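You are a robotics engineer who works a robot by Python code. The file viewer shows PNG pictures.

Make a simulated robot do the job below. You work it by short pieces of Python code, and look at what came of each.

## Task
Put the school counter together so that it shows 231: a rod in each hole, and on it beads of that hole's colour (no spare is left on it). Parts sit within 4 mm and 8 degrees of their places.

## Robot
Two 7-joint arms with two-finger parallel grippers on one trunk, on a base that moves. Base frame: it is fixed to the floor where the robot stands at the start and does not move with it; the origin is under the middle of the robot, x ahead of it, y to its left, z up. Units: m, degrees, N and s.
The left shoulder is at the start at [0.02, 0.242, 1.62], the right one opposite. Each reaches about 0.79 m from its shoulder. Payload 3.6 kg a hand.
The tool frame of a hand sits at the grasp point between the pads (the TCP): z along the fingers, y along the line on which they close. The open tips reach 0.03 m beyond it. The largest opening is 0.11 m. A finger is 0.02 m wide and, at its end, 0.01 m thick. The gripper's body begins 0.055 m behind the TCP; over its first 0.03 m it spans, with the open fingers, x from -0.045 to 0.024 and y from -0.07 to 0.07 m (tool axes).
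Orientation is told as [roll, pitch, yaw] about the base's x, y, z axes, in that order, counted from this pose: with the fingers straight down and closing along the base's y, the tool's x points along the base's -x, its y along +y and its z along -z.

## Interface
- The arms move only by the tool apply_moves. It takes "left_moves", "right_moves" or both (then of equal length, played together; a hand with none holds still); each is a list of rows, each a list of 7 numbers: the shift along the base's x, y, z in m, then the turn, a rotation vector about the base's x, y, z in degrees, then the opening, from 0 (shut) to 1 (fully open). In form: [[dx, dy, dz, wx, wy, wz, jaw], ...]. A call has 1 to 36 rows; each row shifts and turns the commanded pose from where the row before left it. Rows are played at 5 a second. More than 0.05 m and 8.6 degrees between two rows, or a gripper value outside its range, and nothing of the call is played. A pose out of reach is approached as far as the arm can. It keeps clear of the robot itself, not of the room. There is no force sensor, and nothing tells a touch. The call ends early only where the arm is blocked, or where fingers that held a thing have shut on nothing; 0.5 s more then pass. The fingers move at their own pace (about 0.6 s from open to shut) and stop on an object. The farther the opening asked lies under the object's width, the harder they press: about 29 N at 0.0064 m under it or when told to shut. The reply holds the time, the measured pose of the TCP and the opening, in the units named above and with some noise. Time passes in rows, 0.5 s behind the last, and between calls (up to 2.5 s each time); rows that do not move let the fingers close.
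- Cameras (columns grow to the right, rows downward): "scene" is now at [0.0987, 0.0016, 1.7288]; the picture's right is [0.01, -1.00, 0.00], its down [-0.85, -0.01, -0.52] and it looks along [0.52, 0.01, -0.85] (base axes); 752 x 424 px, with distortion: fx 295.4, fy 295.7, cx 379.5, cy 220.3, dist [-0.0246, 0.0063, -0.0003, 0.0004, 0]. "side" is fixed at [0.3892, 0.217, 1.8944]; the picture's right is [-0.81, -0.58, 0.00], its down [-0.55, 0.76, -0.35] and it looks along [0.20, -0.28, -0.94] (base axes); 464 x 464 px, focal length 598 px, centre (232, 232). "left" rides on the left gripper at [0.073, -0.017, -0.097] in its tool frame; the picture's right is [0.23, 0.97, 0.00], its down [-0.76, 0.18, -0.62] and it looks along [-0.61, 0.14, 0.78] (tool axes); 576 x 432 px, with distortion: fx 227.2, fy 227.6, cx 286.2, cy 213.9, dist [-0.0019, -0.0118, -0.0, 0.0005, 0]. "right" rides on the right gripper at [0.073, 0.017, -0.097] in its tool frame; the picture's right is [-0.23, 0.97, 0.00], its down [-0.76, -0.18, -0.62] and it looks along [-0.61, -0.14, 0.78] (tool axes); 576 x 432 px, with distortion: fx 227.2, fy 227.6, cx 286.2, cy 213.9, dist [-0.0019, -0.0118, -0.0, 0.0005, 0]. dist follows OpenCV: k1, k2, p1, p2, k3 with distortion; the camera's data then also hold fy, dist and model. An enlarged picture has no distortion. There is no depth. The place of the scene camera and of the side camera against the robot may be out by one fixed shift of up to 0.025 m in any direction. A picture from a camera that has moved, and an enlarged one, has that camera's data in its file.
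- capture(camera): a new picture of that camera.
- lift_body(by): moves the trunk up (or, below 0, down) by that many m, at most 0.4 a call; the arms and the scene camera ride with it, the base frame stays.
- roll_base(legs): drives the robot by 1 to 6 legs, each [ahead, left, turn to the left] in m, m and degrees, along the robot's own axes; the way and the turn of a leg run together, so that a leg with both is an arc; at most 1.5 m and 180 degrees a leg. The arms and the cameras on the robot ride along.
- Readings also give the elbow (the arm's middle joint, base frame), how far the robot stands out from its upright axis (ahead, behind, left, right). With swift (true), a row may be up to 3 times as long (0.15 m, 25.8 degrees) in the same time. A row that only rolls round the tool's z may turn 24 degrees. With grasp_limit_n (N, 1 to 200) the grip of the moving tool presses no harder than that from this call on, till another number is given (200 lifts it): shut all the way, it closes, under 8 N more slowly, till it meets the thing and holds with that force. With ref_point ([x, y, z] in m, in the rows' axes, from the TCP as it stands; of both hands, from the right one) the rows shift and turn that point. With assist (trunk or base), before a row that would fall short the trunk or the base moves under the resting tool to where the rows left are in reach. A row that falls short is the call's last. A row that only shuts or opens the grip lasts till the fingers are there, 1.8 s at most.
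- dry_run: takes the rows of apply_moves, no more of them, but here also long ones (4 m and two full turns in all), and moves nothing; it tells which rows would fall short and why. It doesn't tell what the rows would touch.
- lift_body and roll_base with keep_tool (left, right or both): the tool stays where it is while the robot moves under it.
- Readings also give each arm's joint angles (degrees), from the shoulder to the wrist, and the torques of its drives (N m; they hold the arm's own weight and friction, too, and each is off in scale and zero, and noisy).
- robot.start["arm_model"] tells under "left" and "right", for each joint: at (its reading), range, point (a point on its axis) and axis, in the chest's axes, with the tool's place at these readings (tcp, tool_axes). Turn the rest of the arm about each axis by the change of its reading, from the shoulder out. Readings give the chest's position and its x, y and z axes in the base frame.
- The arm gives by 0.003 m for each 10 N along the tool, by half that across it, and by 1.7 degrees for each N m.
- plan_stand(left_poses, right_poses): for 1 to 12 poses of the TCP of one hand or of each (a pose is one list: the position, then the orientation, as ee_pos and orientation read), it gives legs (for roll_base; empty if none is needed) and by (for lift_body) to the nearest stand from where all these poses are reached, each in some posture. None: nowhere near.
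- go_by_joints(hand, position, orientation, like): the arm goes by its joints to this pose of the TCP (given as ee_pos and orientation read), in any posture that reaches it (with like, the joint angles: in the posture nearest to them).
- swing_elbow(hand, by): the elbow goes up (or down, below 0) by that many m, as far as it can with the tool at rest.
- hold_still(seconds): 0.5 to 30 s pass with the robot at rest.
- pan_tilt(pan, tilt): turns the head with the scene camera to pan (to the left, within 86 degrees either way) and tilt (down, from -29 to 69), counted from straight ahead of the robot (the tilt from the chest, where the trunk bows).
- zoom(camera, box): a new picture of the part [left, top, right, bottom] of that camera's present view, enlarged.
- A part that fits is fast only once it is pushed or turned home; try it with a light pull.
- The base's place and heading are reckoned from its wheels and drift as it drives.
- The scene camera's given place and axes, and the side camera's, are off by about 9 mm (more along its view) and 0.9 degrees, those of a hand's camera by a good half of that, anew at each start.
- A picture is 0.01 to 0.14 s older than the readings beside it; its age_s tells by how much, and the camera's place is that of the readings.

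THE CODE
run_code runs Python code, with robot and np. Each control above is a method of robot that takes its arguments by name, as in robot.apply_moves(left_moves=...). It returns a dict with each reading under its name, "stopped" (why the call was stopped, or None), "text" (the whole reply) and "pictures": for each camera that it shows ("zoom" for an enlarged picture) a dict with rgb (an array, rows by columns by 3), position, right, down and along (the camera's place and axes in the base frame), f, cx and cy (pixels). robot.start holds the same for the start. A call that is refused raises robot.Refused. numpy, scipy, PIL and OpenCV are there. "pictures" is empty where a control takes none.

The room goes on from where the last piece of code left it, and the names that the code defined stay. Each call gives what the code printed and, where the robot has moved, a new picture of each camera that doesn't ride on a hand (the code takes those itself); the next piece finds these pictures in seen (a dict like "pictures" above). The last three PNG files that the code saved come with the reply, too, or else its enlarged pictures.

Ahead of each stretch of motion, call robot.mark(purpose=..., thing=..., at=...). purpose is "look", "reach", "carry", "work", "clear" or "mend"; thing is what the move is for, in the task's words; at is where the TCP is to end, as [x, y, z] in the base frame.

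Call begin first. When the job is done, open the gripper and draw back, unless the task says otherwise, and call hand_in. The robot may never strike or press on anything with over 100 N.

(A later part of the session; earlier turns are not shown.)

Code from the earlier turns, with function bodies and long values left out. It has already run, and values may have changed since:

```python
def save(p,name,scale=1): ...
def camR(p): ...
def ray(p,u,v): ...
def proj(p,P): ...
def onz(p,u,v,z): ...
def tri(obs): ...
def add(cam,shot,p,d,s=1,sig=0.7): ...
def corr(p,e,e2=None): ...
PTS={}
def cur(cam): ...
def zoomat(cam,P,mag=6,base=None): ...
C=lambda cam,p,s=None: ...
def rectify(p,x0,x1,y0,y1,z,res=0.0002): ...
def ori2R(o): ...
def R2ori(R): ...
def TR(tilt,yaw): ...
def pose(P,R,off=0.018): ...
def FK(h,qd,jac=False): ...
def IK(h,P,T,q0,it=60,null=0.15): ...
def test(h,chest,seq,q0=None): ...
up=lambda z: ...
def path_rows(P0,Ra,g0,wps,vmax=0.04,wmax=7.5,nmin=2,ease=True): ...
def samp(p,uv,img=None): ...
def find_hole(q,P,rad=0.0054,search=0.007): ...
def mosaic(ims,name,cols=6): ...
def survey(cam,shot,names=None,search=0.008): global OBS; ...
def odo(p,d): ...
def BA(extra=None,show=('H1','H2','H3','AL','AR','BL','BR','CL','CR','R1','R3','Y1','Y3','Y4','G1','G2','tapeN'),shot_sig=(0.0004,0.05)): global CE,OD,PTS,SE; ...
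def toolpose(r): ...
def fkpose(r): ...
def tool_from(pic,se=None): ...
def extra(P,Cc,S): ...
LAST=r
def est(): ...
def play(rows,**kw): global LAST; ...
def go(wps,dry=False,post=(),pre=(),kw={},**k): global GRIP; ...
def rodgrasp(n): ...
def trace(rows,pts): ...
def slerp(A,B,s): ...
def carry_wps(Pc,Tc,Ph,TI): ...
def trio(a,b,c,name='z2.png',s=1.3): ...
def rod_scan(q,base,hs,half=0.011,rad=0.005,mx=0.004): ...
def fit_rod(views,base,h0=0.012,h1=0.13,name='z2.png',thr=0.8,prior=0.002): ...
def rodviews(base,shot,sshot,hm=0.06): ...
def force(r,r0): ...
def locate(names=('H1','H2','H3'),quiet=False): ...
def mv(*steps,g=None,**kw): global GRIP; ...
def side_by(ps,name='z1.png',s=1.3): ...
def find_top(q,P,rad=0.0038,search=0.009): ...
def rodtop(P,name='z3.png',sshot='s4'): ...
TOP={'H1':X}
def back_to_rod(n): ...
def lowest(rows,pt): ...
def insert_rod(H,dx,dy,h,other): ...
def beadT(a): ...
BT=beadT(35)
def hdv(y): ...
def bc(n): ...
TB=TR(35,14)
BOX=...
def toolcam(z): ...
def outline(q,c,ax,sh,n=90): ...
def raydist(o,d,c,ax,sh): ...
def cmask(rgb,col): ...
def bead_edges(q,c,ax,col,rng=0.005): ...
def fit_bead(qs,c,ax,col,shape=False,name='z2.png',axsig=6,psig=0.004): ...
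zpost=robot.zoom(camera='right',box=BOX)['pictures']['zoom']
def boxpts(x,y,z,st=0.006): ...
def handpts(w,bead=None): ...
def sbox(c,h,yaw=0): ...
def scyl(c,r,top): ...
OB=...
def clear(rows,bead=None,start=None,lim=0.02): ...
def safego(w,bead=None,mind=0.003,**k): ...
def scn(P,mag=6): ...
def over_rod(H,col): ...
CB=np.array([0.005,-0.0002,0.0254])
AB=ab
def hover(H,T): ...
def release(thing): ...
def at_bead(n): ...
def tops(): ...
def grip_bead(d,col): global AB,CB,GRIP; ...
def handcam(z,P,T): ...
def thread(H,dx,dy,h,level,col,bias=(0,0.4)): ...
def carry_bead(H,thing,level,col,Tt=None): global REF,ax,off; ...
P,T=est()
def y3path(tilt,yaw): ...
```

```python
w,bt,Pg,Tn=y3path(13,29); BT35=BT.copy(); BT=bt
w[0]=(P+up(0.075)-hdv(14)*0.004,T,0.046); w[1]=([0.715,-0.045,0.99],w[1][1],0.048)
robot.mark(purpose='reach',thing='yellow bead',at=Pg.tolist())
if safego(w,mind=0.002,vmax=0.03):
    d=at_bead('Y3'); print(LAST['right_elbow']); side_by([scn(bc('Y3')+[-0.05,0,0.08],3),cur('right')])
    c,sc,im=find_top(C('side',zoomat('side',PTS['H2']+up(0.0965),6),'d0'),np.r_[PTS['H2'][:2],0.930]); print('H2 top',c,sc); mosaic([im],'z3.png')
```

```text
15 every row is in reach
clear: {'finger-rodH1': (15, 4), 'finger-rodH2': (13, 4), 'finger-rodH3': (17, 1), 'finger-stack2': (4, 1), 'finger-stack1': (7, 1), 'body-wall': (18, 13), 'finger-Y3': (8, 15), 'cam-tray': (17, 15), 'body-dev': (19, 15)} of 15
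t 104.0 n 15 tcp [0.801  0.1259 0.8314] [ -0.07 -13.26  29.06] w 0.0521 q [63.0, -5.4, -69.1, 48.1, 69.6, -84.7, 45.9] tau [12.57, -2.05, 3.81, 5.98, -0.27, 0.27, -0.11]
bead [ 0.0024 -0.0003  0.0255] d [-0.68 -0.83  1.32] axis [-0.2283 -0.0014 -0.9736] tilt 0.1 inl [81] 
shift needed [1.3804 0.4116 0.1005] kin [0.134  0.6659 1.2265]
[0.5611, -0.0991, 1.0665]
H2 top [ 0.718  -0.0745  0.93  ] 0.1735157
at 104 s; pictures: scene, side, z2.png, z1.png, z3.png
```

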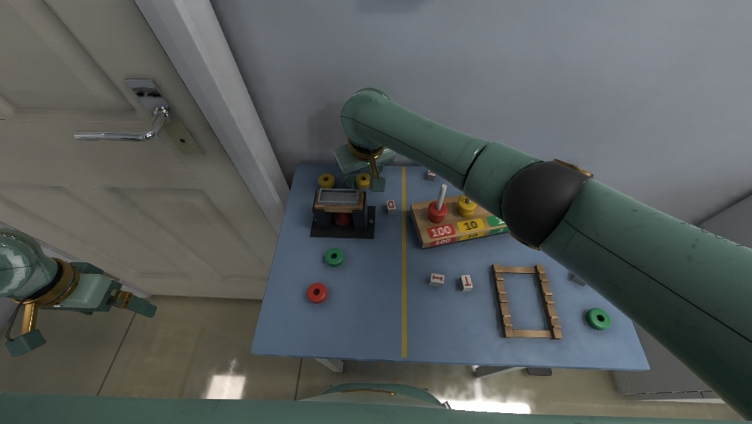

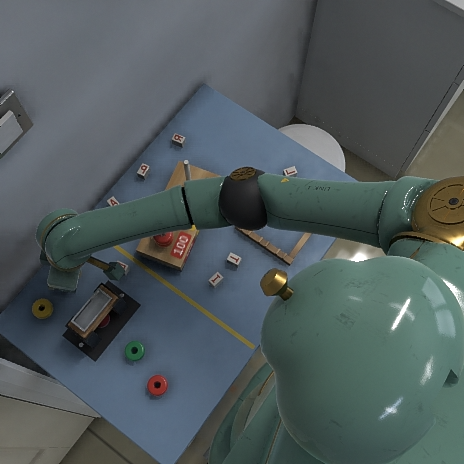

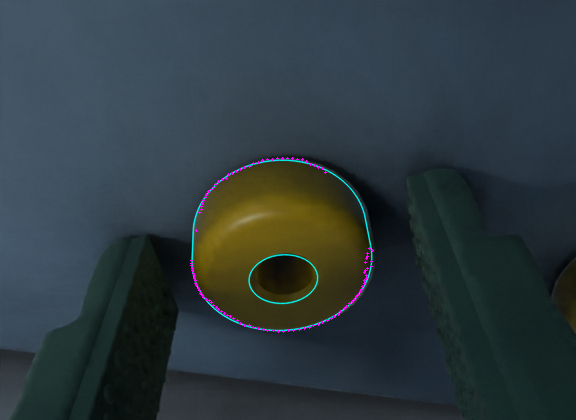

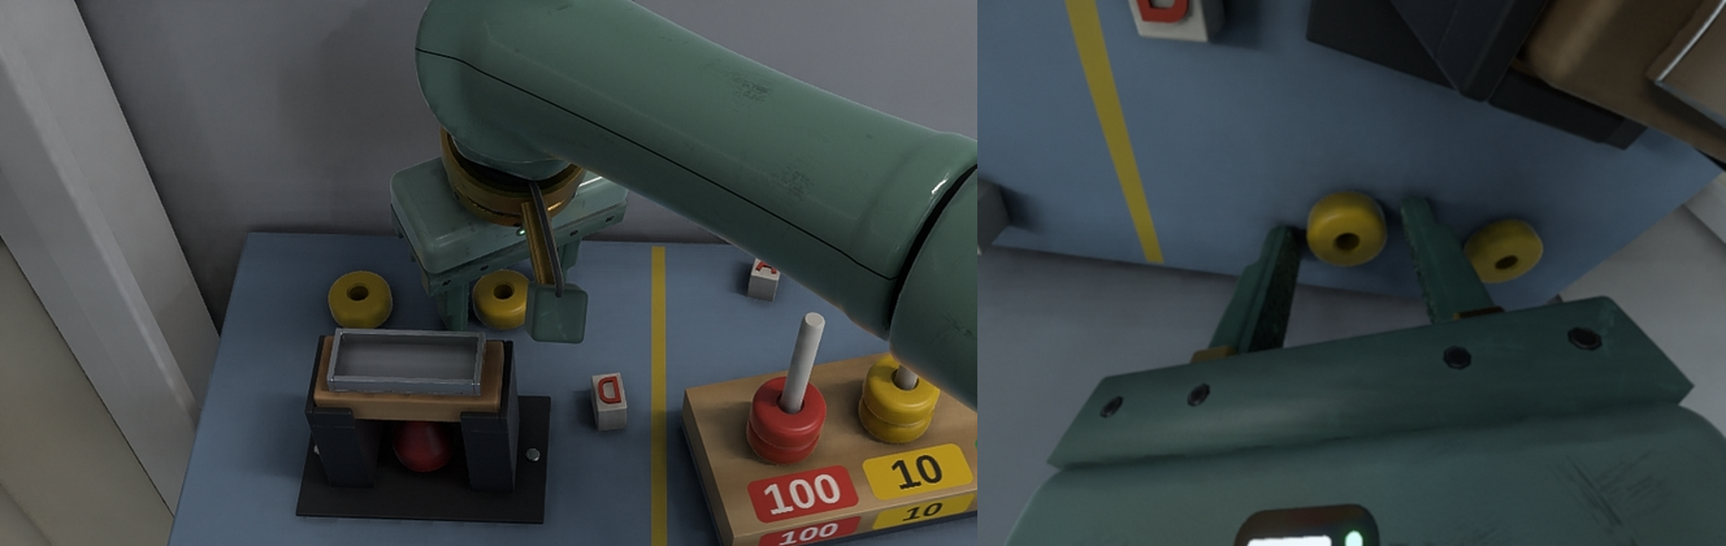

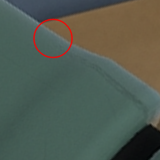

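```python
OB.pop('Y3'); TOP['H2']=np.array([0.7105,-0.0787,0.930]); T13=TR(13,14)
if grip_bead([0.6,0.4,0.3],'Y'):
    P,T=est(); Ph=hover('H2',T13)+up(0.018)
    robot.mark(purpose='carry',thing='yellow bead',at=(Ph-up(0.087)).tolist())
    w=[(P+up(0.05),T,0),([0.782,0.08,0.96],slerp(T,T13,0.2),0),([0.745,0.0,Ph[2]+0.003],slerp(T,T13,0.65),0),(Ph,T13,0)]
    if safego(w,(CB,AB)):
        P,T=est(); z=robot.zoom(camera='right',box=BOX)['pictures']['zoom']; fit_bead([toolcam(z)],CB,AB,'Y')
        zh=zoomat('right',TOP['H2'],3); qh=handcam(zh,P,T); qsn=scn(TOP['H2'],4)
        side_by([zh,qsn,zoomat('side',TOP['H2'],5)],s=1.1)
        c1,s1,im1=find_top(qh,TOP['H2']); c2,s2,im2=find_top(scn(TOP['H2']),TOP['H2']); print(c1,s1,c2,s2); mosaic([im1,im2],'z3.png')
```

```text
t 105.4 n 2 tcp [0.8012 0.1257 0.8327] [ -0.15 -13.22  29.06] w 0.0354 q [63.1, -5.6, -69.0, 47.9, 69.6, -84.9, 45.9] tau [13.04, -2.65, 3.98, 5.76, -0.21, 0.21, -0.15]
bead [ 0.0032 -0.0001  0.0254] d [-0.58 -0.06  0.1 ] axis [-0.2276 -0.0379 -0.973 ] tilt 2.0 inl [79] 
9 every row is in reach
clear: {'body-wall': (18, 1), 'cam-tray': (19, 1)} of 9
t 107.6 n 9 tcp [ 0.7091 -0.0804  0.9883] [  0.18 -12.94  14.04] w 0.0354 q [65.5, 40.1, -61.8, 113.5, 101.4, -119.2, 89.5] tau [10.97, 1.44, 6.09, 3.7, -0.19, 0.02, -0.11]
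bead [ 0.0035 -0.0002  0.0245] d [ 0.33 -0.1  -0.87] axis [-0.2609 -0.0105 -0.9653] tilt 2.5 inl [106] 
[ 0.7028 -0.0792  0.93  ] 0.2976917 [ 0.7191 -0.079   0.93  ] 0.36778566
at 108 s; pictures: scene, side, z2.png, z1.png, z3.png
```

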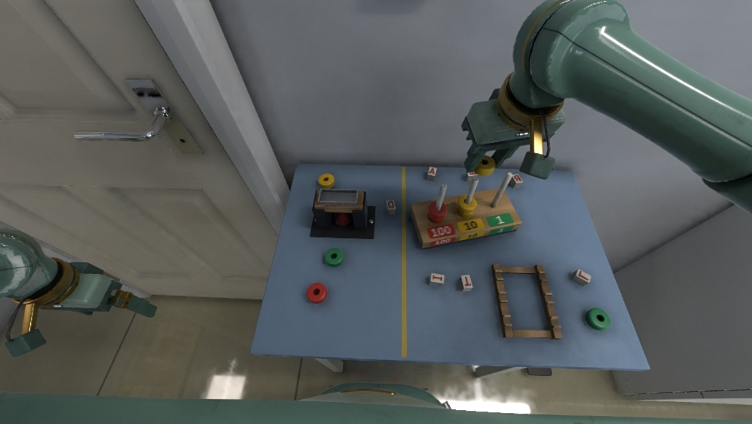

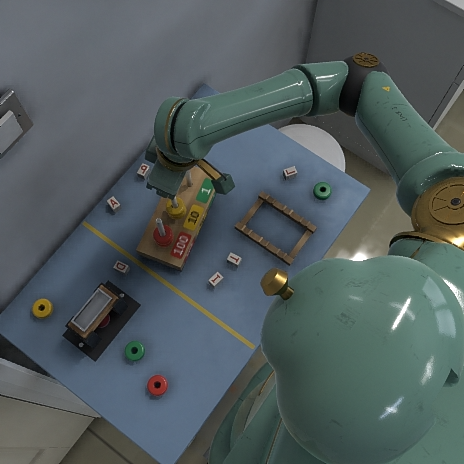

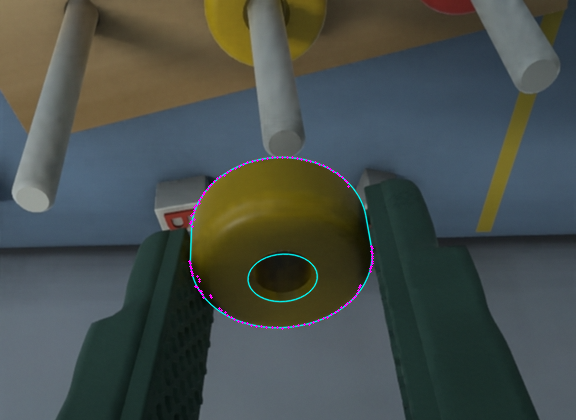

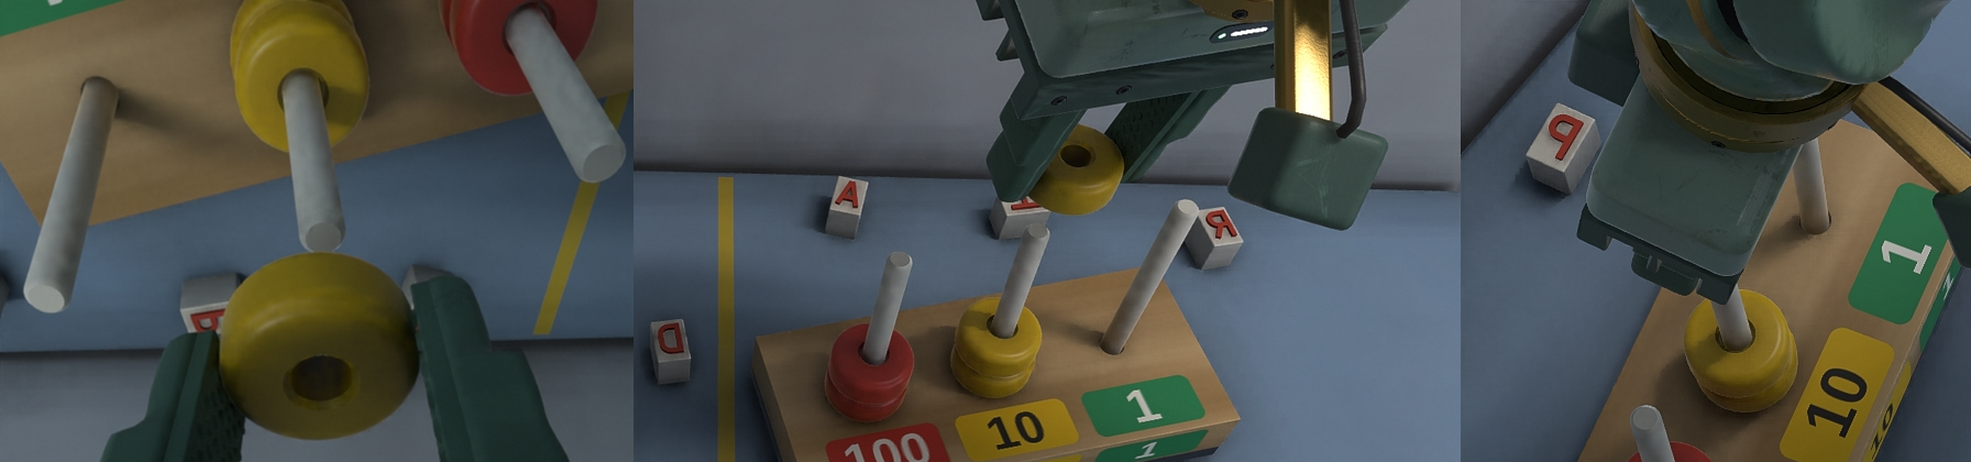

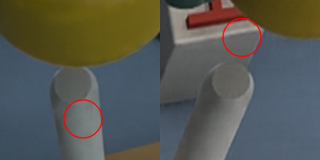

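```python
CB,AB,_=fit_bead([toolcam(z)],CB,AB,'Y',axsig=3); Wc=P+T@CB; print('hand: offset',(Wc-[0.7103,-0.0775,0.930])*1000,T@AB)
c,a,_=fit_bead([scn(Wc),handcam(z,P,T)],Wc,T@AB,'Y',name='z3.png',axsig=2); print('both: offset',(c-[0.7102,-0.0772,0.930])*1000)
qq=handcam(z,P,T); print('other tops',onz(qq,34,197,0.930),TOP['H3'],onz(qq,538,77,0.930),TOP['H1'],onz(qq,284,143,0.930))
REF=LAST
```

```text
bead [ 0.0035 -0.0002  0.0245] d [ 0.31 -0.11 -0.83] axis [-0.2588 -0.0124 -0.9659] tilt 2.3 inl [108] 
hand: offset [ 0.8054 -2.4705 33.5653] [ 0.0386 -0.0062  0.9992]
bead [ 0.7108 -0.08    0.9641] d [-0.34 -0.03  0.49] axis [0.0546 0.0042 0.9985] tilt 1.1 inl [15, 104] 
both: offset [ 0.5639 -2.7977 34.0549]
other tops [ 0.7229 -0.1374  0.93  ] [ 0.7242 -0.1383  0.93  ] [ 0.6944 -0.0225  0.93  ] [ 0.6948 -0.0216  0.93  ] [ 0.7095 -0.0774  0.93  ]
at 108 s; pictures: z2.png, z3.png
```

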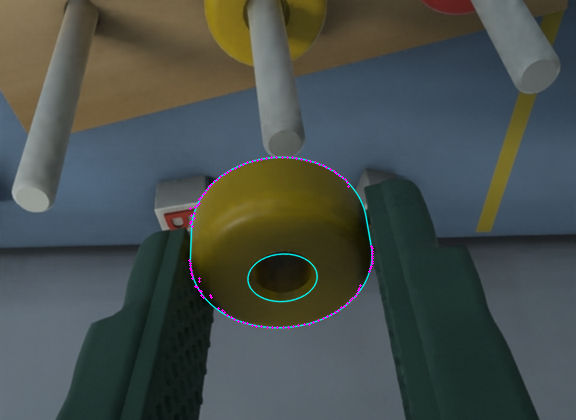

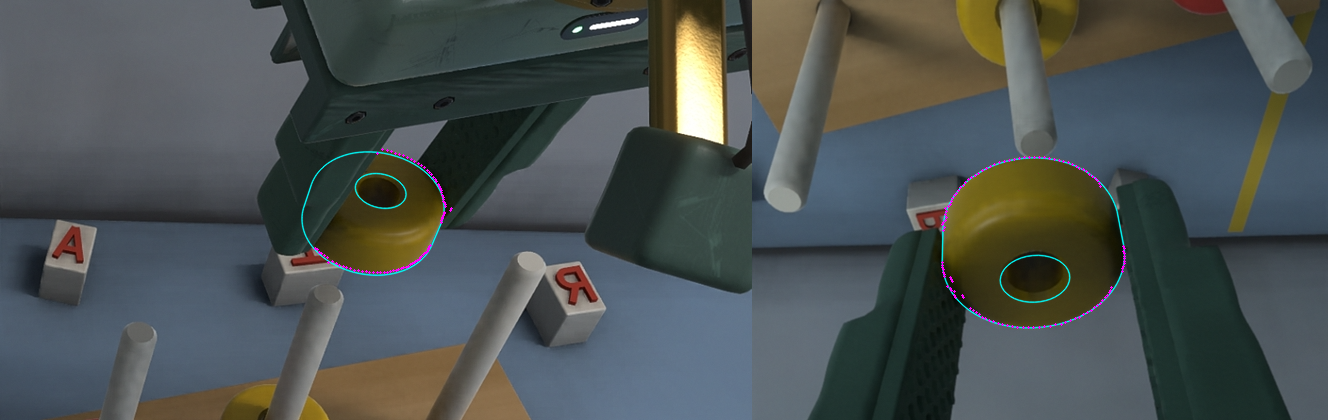

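```python
TOP['H2']=np.array([0.7102,-0.0773,0.930]); AB=T[2].copy()
mv((-0.4,1.6,-11),(-0.2,0.8,-9.5))
P,T=est(); z=robot.zoom(camera='right',box=BOX)['pictures']['zoom']; Wc=P+T@CB
n,oo,im=rod_scan(handcam(z,P,T),TOP['H2'],np.arange(-0.02,-0.04,-0.0005)); oo=oo[(abs(oo[:,2]-0.01)<0.0006)&(oo[:,3]>0.5)]
lat=np.median(oo[:,1])-0.31*(PTS['H2']-TOP['H2'])@n
c,a,_=fit_bead([scn(Wc),handcam(z,P-n*lat,T)],Wc-n*lat,T@AB,'Y',name='z3.png',axsig=2)
off=(c-TOP['H2'])*1000; print('kin',(Wc-TOP['H2'])*1000,'lat',lat,'fit',off); REF=LAST
if np.linalg.norm(off[:2])<2:
    mv((-off[0]*0.8,-off[1]*0.8,-(off[2]-11)),(0,0,-3),(0,0,-7),(0,0,-9))
    z=robot.zoom(camera='right',box=BOX)['pictures']['zoom']; cb,ab,_=fit_bead([toolcam(z)],CB,AB,'Y',axsig=3); F=force(LAST,REF); print(F)
    P,T=est(); Wc=P+T@CB; print((Wc-PTS['H2'])*1000)
    if F[2]<5 and np.linalg.norm(cb-CB)<0.003:
        lat=(PTS['H2']-(Wc+TOP['H2'])/2)[:2]*1000+[0,0.3]; rest=((Wc[2]+0.922)/2-(PTS['H2'][2]+2.5*0.0163+0.0003))*1000
        mv(*[(lat[0]*g,lat[1]*g,-rest*f) for f,g in zip([.27,.36,.25,.12],[.4,.35,.25,0])])
        P,T=est(); print(force(LAST,REF),(P+T@CB-PTS['H2'])*1000)
side_by([robot.zoom(camera='right',box=[150,70,420,272])['pictures']['zoom'],scn(PTS['H2']+up(0.04),5)])
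```

```text
t 108.4 n 2 tcp [ 0.708  -0.0782  0.9678] [  0.21 -12.94  14.04] w 0.0354 q [62.6, 39.4, -62.1, 112.6, 97.1, -116.7, 87.5] tau [10.39, 2.2, 6.52, 4.53, -0.28, 0.13, -0.18]
bead [ 0.7105 -0.0776  0.9426] d [ 0.44  0.02 -0.46] axis [0.0263 0.0038 0.9996] tilt 1.5 inl [44, 112] 
kin [-0.1631 -0.4294 13.105 ] lat -0.00012393066614372976 fit [ 0.266  -0.2903 12.6406]
t 109.7 n 4 tcp [ 0.707  -0.0773  0.9476] [  0.18 -12.92  14.02] w 0.0354 q [59.8, 39.1, -62.3, 111.6, 93.0, -114.2, 85.3] tau [10.14, 2.18, 6.5, 4.37, -0.35, 0.19, -0.2]
bead [ 0.0035 -0.0002  0.0247] d [-0.01 -0.01  0.11] axis [-0.2669 -0.0024 -0.9637] tilt 2.6 inl [114] 
[-0.8 -0.2  0.9]
[-0.6219  3.1393 89.3195]
t 110.8 n 4 tcp [ 0.7067 -0.0789  0.8985] [  0.17 -12.88  14.04] w 0.0354 q [53.8, 38.2, -62.7, 108.0, 83.7, -107.2, 79.2] tau [9.88, 1.97, 5.66, 5.45, -0.26, 0.11, -0.12]
[ 3.1 -1.   0.4] [-0.9147  1.484  40.1712]
at 111 s; pictures: scene, side, z3.png, z2.png, z1.png
```

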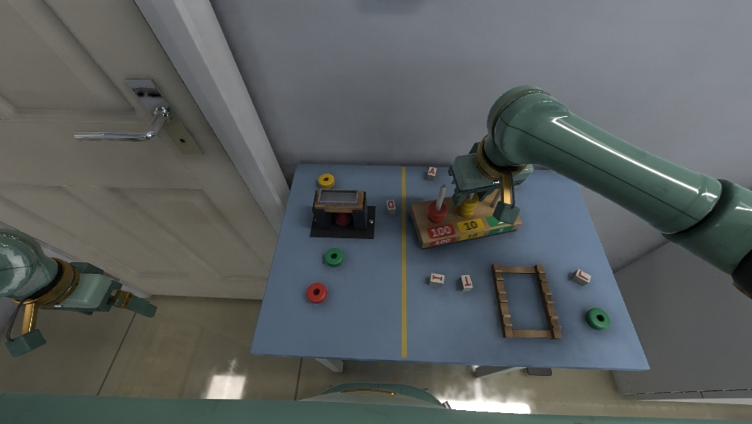

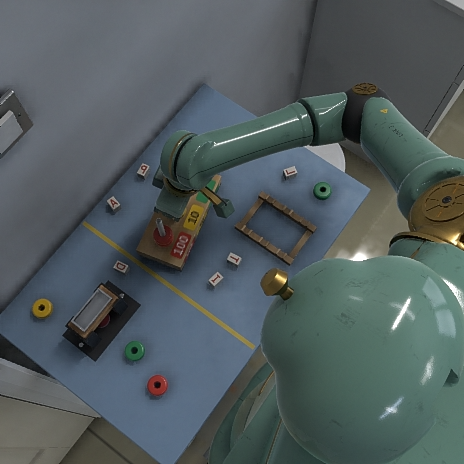

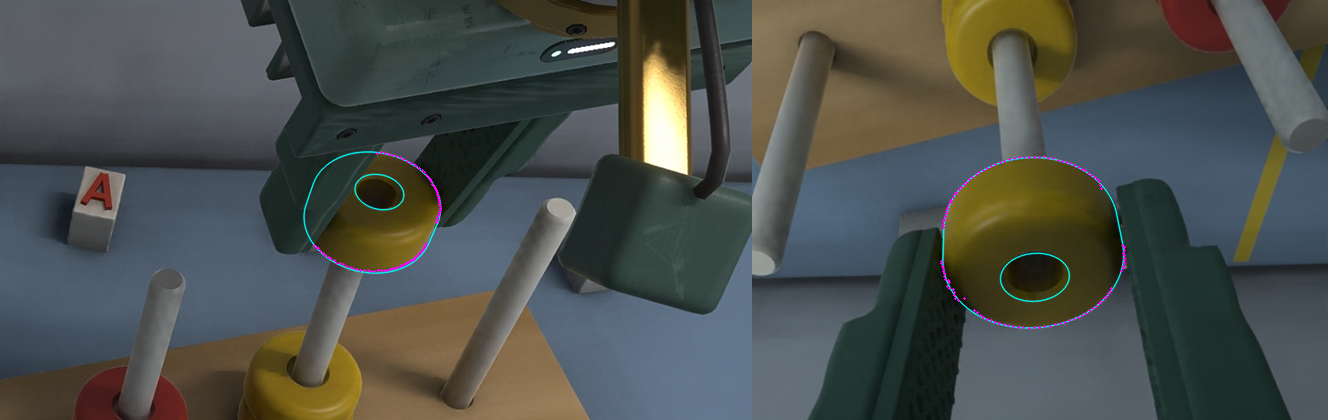

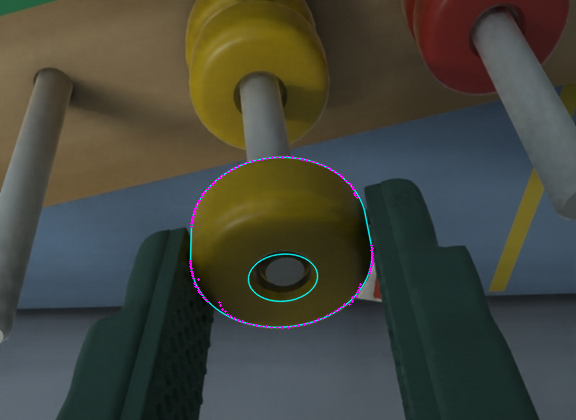

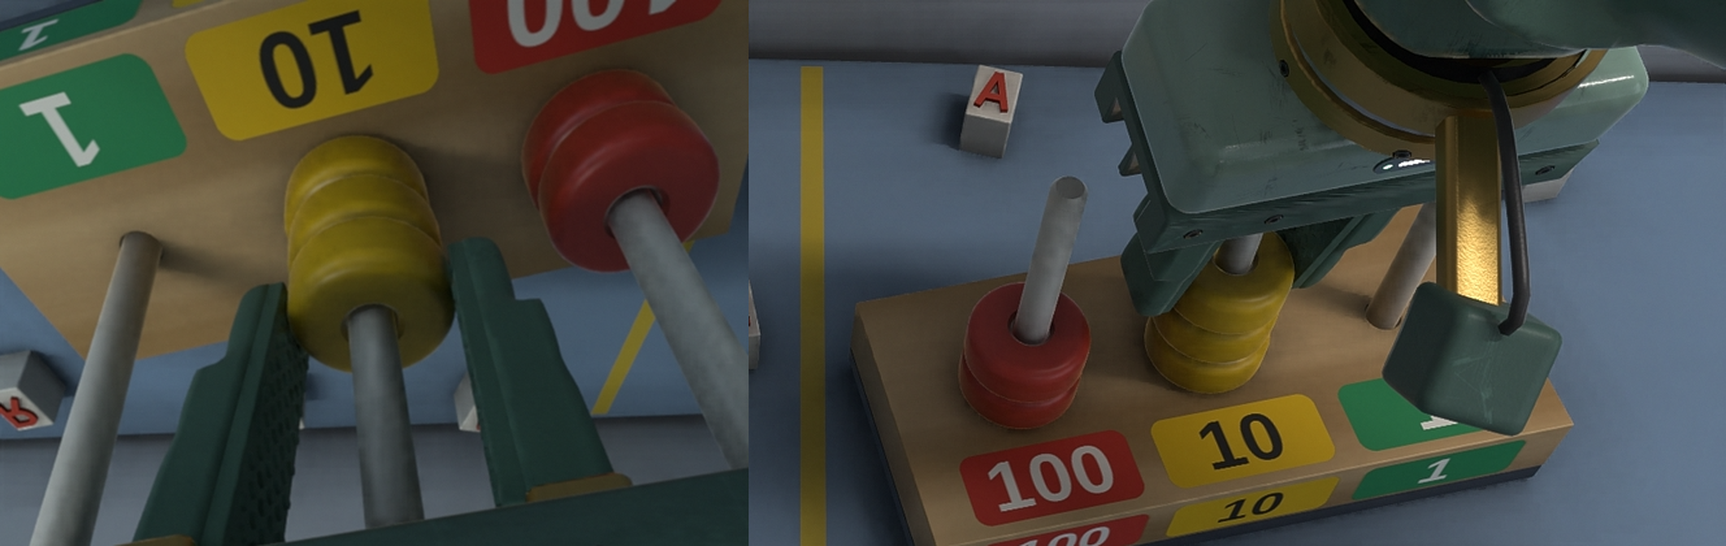

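```python
a,T=release('yellow bead'); OB['stack2']=scyl(PTS['H2'],0.018,0.883); a=a-up(0.022); BT=BT35
Tn=TR(35,5); Pg=bc('G2')-Tn@BT
robot.mark(purpose='reach',thing='green bead',at=Pg.tolist())
if safego([(a,T,0.046),(Pg+up(0.04),Tn,0.054),(Pg+up(0.0003),Tn,0.054)],mind=0.0,vmax=0.035):
    d=at_bead('G2'); tops(); side_by([scn(PTS['H2']+up(0.03)),cur('right')])
```

```text
t 111.4 n 1 tcp [ 0.7076 -0.0785  0.8986] [  0.2  -12.9   14.03] w 0.0462 q [53.9, 38.1, -62.7, 108.0, 83.8, -107.3, 79.3] tau [10.3, 1.87, 6.01, 5.14, -0.26, 0.12, -0.15]
13 right hand would fall short: row 8 (row 8: joint 4 at its end (1 is at the shoulder); short by 0.024 m and 3.0 degrees; another posture of the arm reaches the last pose; with assist the robot looks for a place from which the rows are in reach)
clear: {'finger-rodH1': (13, 1), 'finger-rodH2': (15, 1), 'finger-rodH3': (18, 1), 'finger-stack2': (2, 1), 'finger-stack1': (6, 1), 'finger-G2': (9, 13)} of 13
NOT PLAYED
at 111 s; pictures: scene, side
```

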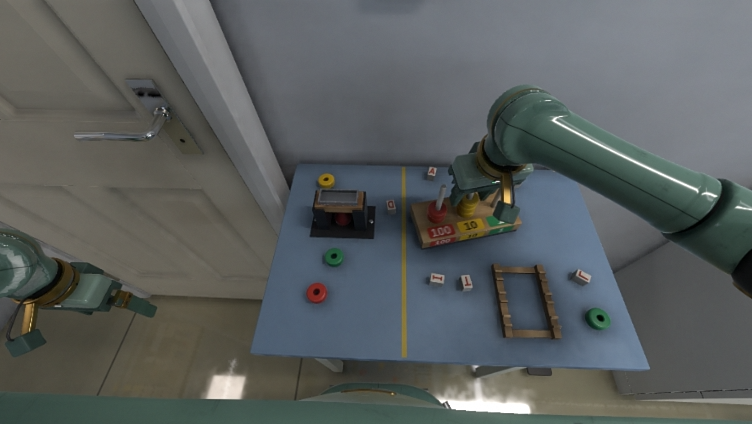

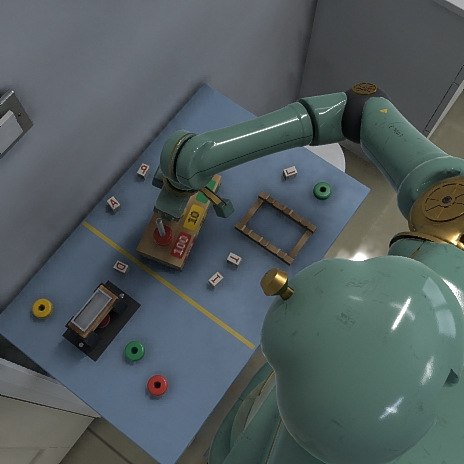

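```python
def gpath(n,yaw):
    Tn=TR(35,yaw); Pg=bc(n)-Tn@BT; b=Pg+up(0.03)
    mid=(a+b)/2+([0.015,-0.025,-0.005] if n=='G2' else [-0.015,0,0.0])
    return [(a,T,0.046),(mid,slerp(T,Tn,0.55),0.05),(b,Tn,0.054),(Pg+up(0.0003),Tn,0.054)],Pg,Tn
for n,yaw in(('G2',14),('G2',25),('G2',35),('G1',35)):
    w,Pg,Tn=gpath(n,yaw); print(n,yaw); rows=go(w,dry=True,vmax=0.035); clear(rows)
    Ph=TOP['H3']+up(0.0143)-TB@BT
    back=path_rows(Pg,Tn,0.05,[(Pg+[0.008,0,0.03],Tn,0.05),([0.61,-0.235,0.89],slerp(Tn,TB,0.45),0.05),([0.672,-0.175,Ph[2]],slerp(Tn,TB,0.85),0.05),(Ph+up(0.011),TB,0.05),(Ph,TB,0.05)])
    print('  and back:',robot.dry_run(right_moves=np.vstack([rows,back]).tolist())['text'])
```

```text
G2 14
13 every row is in reach
clear: {'finger-rodH1': (13, 1), 'finger-rodH2': (15, 1), 'finger-rodH3': (18, 1), 'finger-stack2': (2, 1), 'finger-stack1': (6, 1), 'finger-blkL': (19, 9), 'finger-G2': (9, 13)} of 13
  and back: every row is in reach
G2 25
13 every row is in reach
clear: {'finger-rodH1': (13, 1), 'finger-rodH2': (15, 1), 'finger-rodH3': (18, 1), 'finger-stack2': (2, 1), 'finger-stack1': (6, 1), 'finger-blkL': (19, 9), 'finger-G2': (9, 13)} of 13
  and back: every row is in reach
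G2 35
13 every row is in reach
clear: {'finger-rodH1': (13, 1), 'finger-rodH2': (15, 1), 'finger-rodH3': (18, 1), 'finger-stack2': (2, 1), 'finger-stack1': (6, 1), 'finger-blkL': (19, 9), 'finger-G2': (9, 13)} of 13
  and back: every row is in reach
G1 35
13 every row is in reach
clear: {'finger-rodH1': (14, 1), 'finger-rodH2': (17, 1), 'finger-rodH3': (17, 1), 'finger-stack2': (4, 1), 'finger-stack1': (7, 1), 'finger-base': (19, 7), 'finger-G1': (9, 13), 'finger-R2': (16, 13)} of 13
  and back: every row is in reach
at 111 s; pictures: scene, side
```

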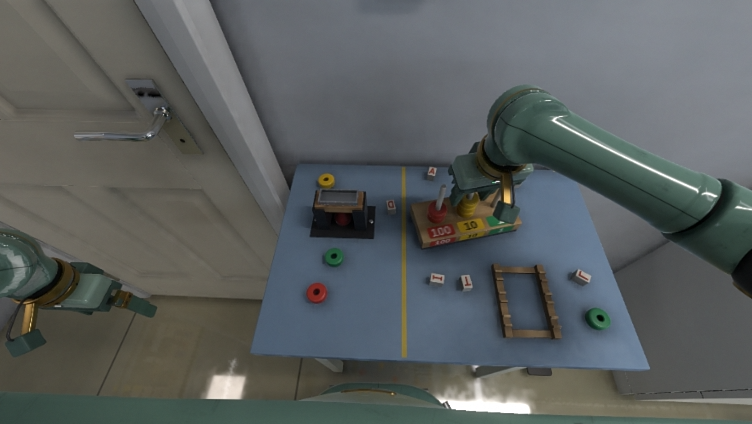

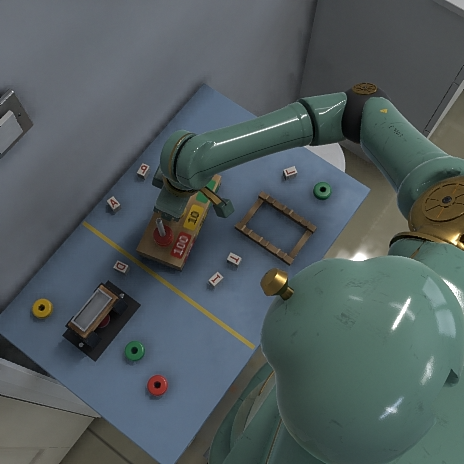

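```python
w,Pg,Tn=gpath('G2',18); P,_=est(); w=[((P+a)/2,T,0.047)]+w; w[1]=(a-hdv(14)*0.004,T,0.047)
robot.mark(purpose='reach',thing='green bead',at=Pg.tolist())
if safego(w,mind=0.002,vmax=0.035):
    d=at_bead('G2'); tops(); side_by([scn(PTS['H2']+up(0.03)),cur('right')])
```

```text
14 every row is in reach
clear: {'finger-rodH1': (14, 2), 'finger-rodH2': (16, 1), 'finger-rodH3': (18, 2), 'finger-stack2': (3, 1), 'finger-stack1': (6, 1), 'finger-blkL': (19, 10), 'finger-G2': (9, 14)} of 14
t 114.6 n 14 tcp [ 0.4995 -0.2933  0.83  ] [  0.11 -35.19  17.5 ] w 0.0524 q [16.2, 94.1, -78.4, 128.5, -20.2, -31.4, 107.7] tau [1.85, 9.35, 3.06, 4.43, -0.28, -0.13, -0.21]
bead [ 0.0009 -0.0004  0.0292] d [-1.95 -0.23  3.34] axis [-0.5766 -0.0005 -0.817 ] tilt 0.1 inl [90] 
shift needed [ 4.8726  1.1315 -0.1099] kin [1.4489 0.2813 1.4951]
  side [ 0.6948 -0.0215  0.93  ] 0.52  scene [ 0.695  -0.0213  0.93  ] 0.63 top [ 0.6946 -0.0213  0.9305] miss 0.2
  side [ 0.709  -0.0771  0.9301] 0.6  scene [ 0.7092 -0.077   0.9301] 0.65 top [ 0.7089 -0.0769  0.9305] miss 0.13
  side [ 0.7241 -0.1382  0.9302] 0.68  scene [ 0.7244 -0.1382  0.9302] 0.73 top [ 0.724  -0.1379  0.9307] miss 0.1
at 115 s; pictures: scene, side, z2.png, z3.png, z1.png
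```

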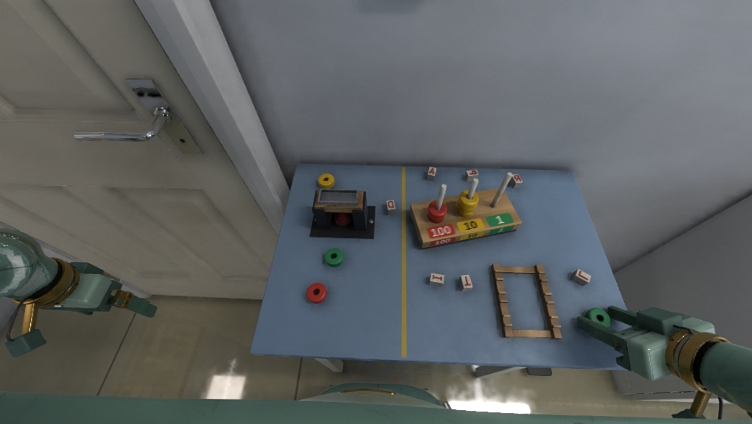

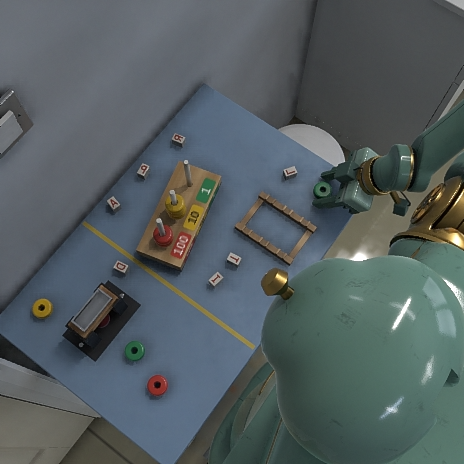

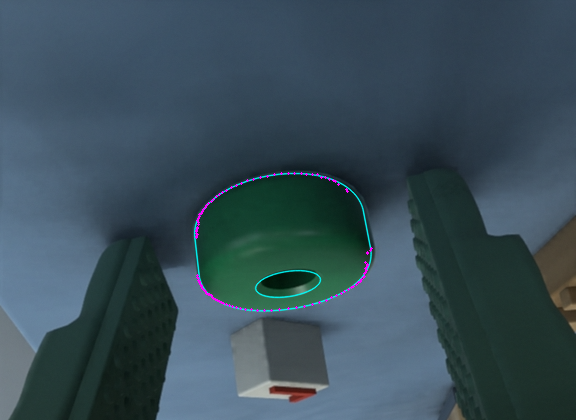

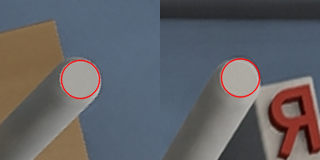

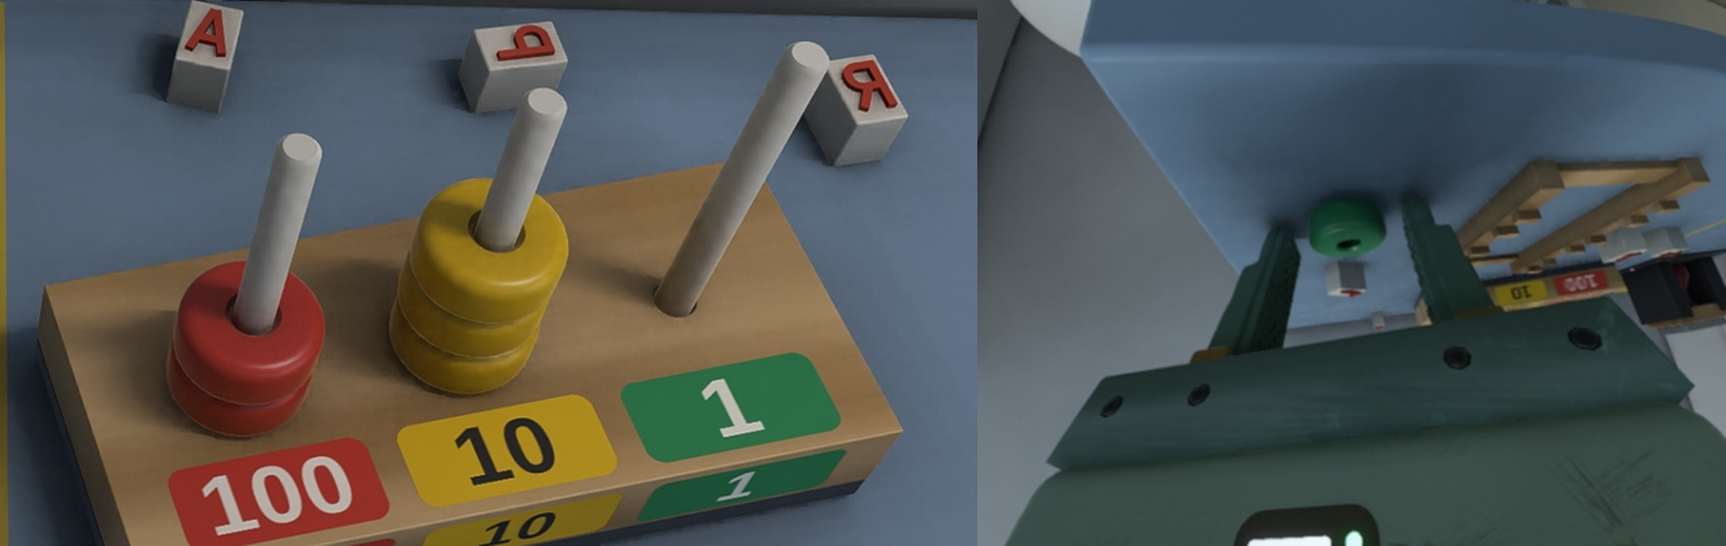

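```python
OB.pop('G2')
grip_bead([2.3,0.5,1.0],'G')
P,T=est(); oc=toolcam(zpost)['position']; dv=(CB-oc)/np.linalg.norm(CB-oc); kin=(bc('G2')-P)@T
print('kin',kin); CB=oc+dv*(0.75*((kin-oc)@dv)+0.25*np.linalg.norm(CB-oc)); AB=T[2].copy(); print(CB)
if 0.032<LAST['right_grip_width']<0.037 and np.linalg.norm(CB-BT)<0.003:
    Ph=hover('H3',TB)
    robot.mark(purpose='carry',thing='green bead',at=(Ph-up(0.102)).tolist())
    w=[(P+[0.008,0,0.03],T,0),([0.61,-0.235,0.895],slerp(T,TB,0.45),0),([0.672,-0.175,Ph[2]],slerp(T,TB,0.85),0),(Ph+up(0.011),TB,0),(Ph,TB,0)]
    if safego(w,(CB,AB)):
        off,ax=over_rod('H3','G'); REF=LAST
```

```text
t 115.7 n 2 tcp [ 0.5026 -0.2938  0.8327] [  0.12 -35.18  17.46] w 0.034 q [16.4, 94.3, -77.7, 128.8, -18.5, -31.2, 106.3] tau [2.53, 9.09, 3.07, 4.47, -0.37, -0.02, -0.15]
bead [ 0.0031 -0.0004  0.0293] d [-1.78 -0.44  3.05] axis [-0.5787 -0.0049 -0.8155] tilt 0.4 inl [75] 
kin [0.0067 0.0012 0.0265]
[ 0.0047 -0.      0.0264]
11 every row is in reach
clear: {'bead-blkL': (19, 3), 'bead-rodH3': (6, 11), 'finger-rodH3': (14, 11)} of 11
t 118.5 n 11 tcp [ 0.7142 -0.1399  0.9689] [ -0.49 -35.23  14.48] w 0.0337 q [44.5, 54.9, -50.1, 125.8, 66.2, -89.9, 71.4] tau [7.88, 4.82, 5.89, 5.04, -0.62, 0.29, -0.14]
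bead [ 0.0039 -0.0003  0.0278] d [-0.74 -0.27  1.37] axis [-0.5831 -0.0055 -0.8124] tilt 0.6 inl [70] 
 kin offset [ 2.38  1.07 13.92] axis [0.0071 0.0032 1.    ]
 rod seen at 0.05 w 0.00995 55 -> lateral offset 0.78 n [-0.1022  0.9948  0.    ]
bead [ 0.7247 -0.1373  0.9452] d [-2.06 -0.06  1.27] axis [0.0093 0.0032 1.    ] tilt 0.1 inl [37, 2, 43] 
 OFFSET [ 0.33  0.97 15.19]
at 119 s; pictures: scene, side, z2.png, z3.png, z1.png
```

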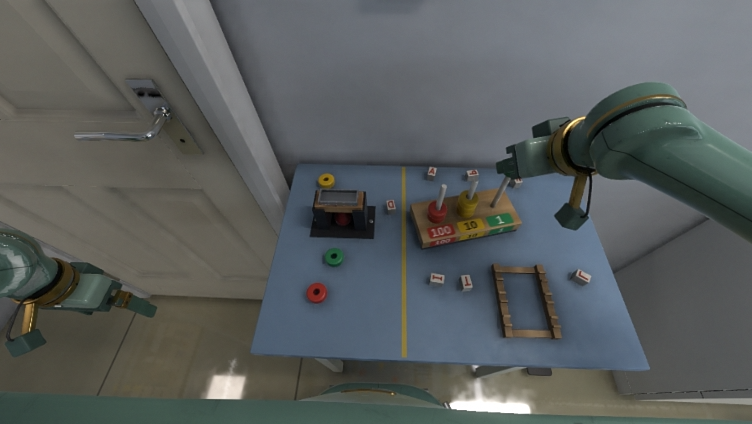

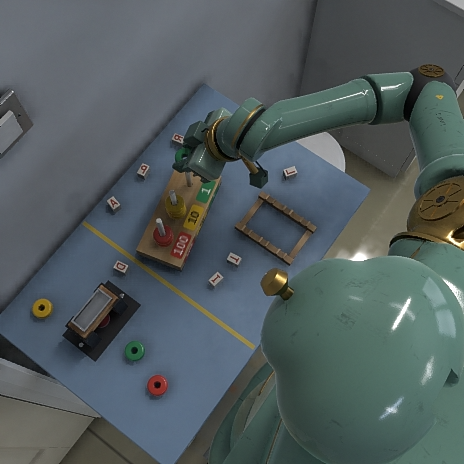

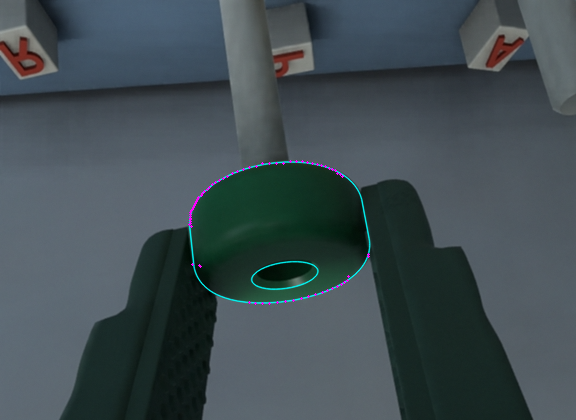

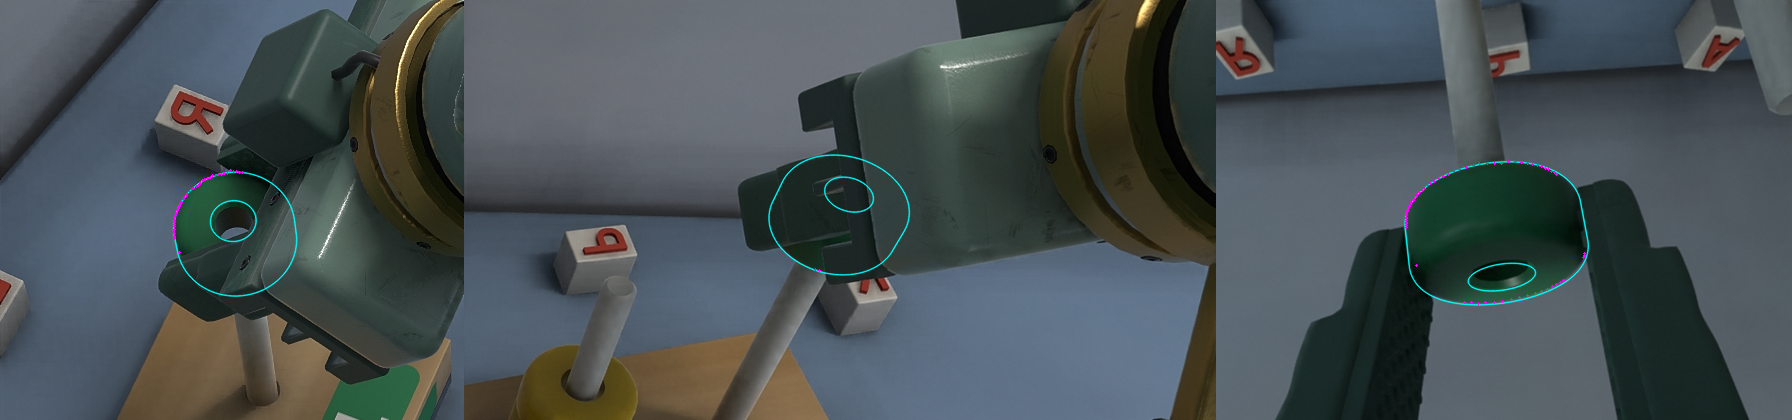

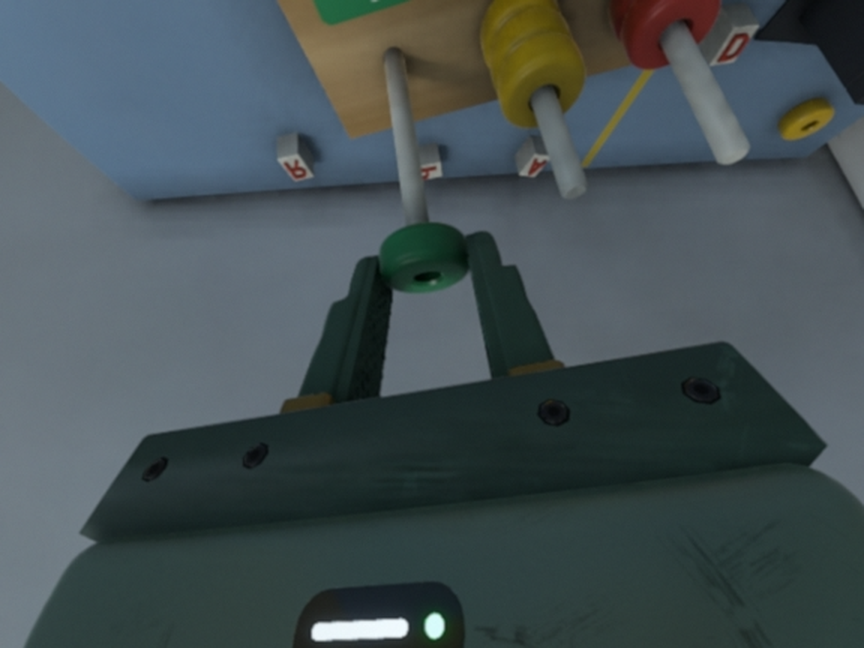

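```python
print(thread('H3',-0.5,-0.7,15.0,0,'G',bias=(0,0.4)))
```

```text
t 119.7 n 4 tcp [ 0.7138 -0.1402  0.9469] [ -0.46 -35.24  14.44] w 0.0337 q [41.8, 54.2, -50.8, 123.9, 61.8, -86.3, 69.7] tau [7.78, 4.32, 5.92, 5.23, -0.6, 0.26, -0.12]
bead [ 0.0038 -0.0004  0.028 ] d [-0.89 -0.38  1.6 ] axis [-0.5824 -0.0064 -0.8129] tilt 0.6 inl [65] 
F [ 0.2 -0.8 -0.3]
bead [ 0.7247 -0.1376  0.923 ] d [-0.22  0.03  0.35] axis [-0.0006  0.0078  1.    ] tilt 0.1 inl [40, 39] 
lat [-0.854  -0.1877] rest 79.98370257714326
t 121.2 n 5 tcp [ 0.7122 -0.14    0.8653] [ -0.5  -35.19  14.45] w 0.0337 q [34.7, 51.3, -55.1, 115.4, 47.4, -73.1, 65.5] tau [7.28, 4.18, 5.45, 6.56, -0.4, 0.34, -0.1]
bead [0.0042 0.0015 0.0277] d [-0.45  1.59  1.24] axis [-0.6258 -0.1083 -0.7725] tilt 7.4 inl [36] 
F [ 4.6 -1.3 -2.6] bead rel hole [-0.6104  0.7999  7.3589]
True
at 121 s; pictures: scene, side, z3.png, z2.png, z1.png
```

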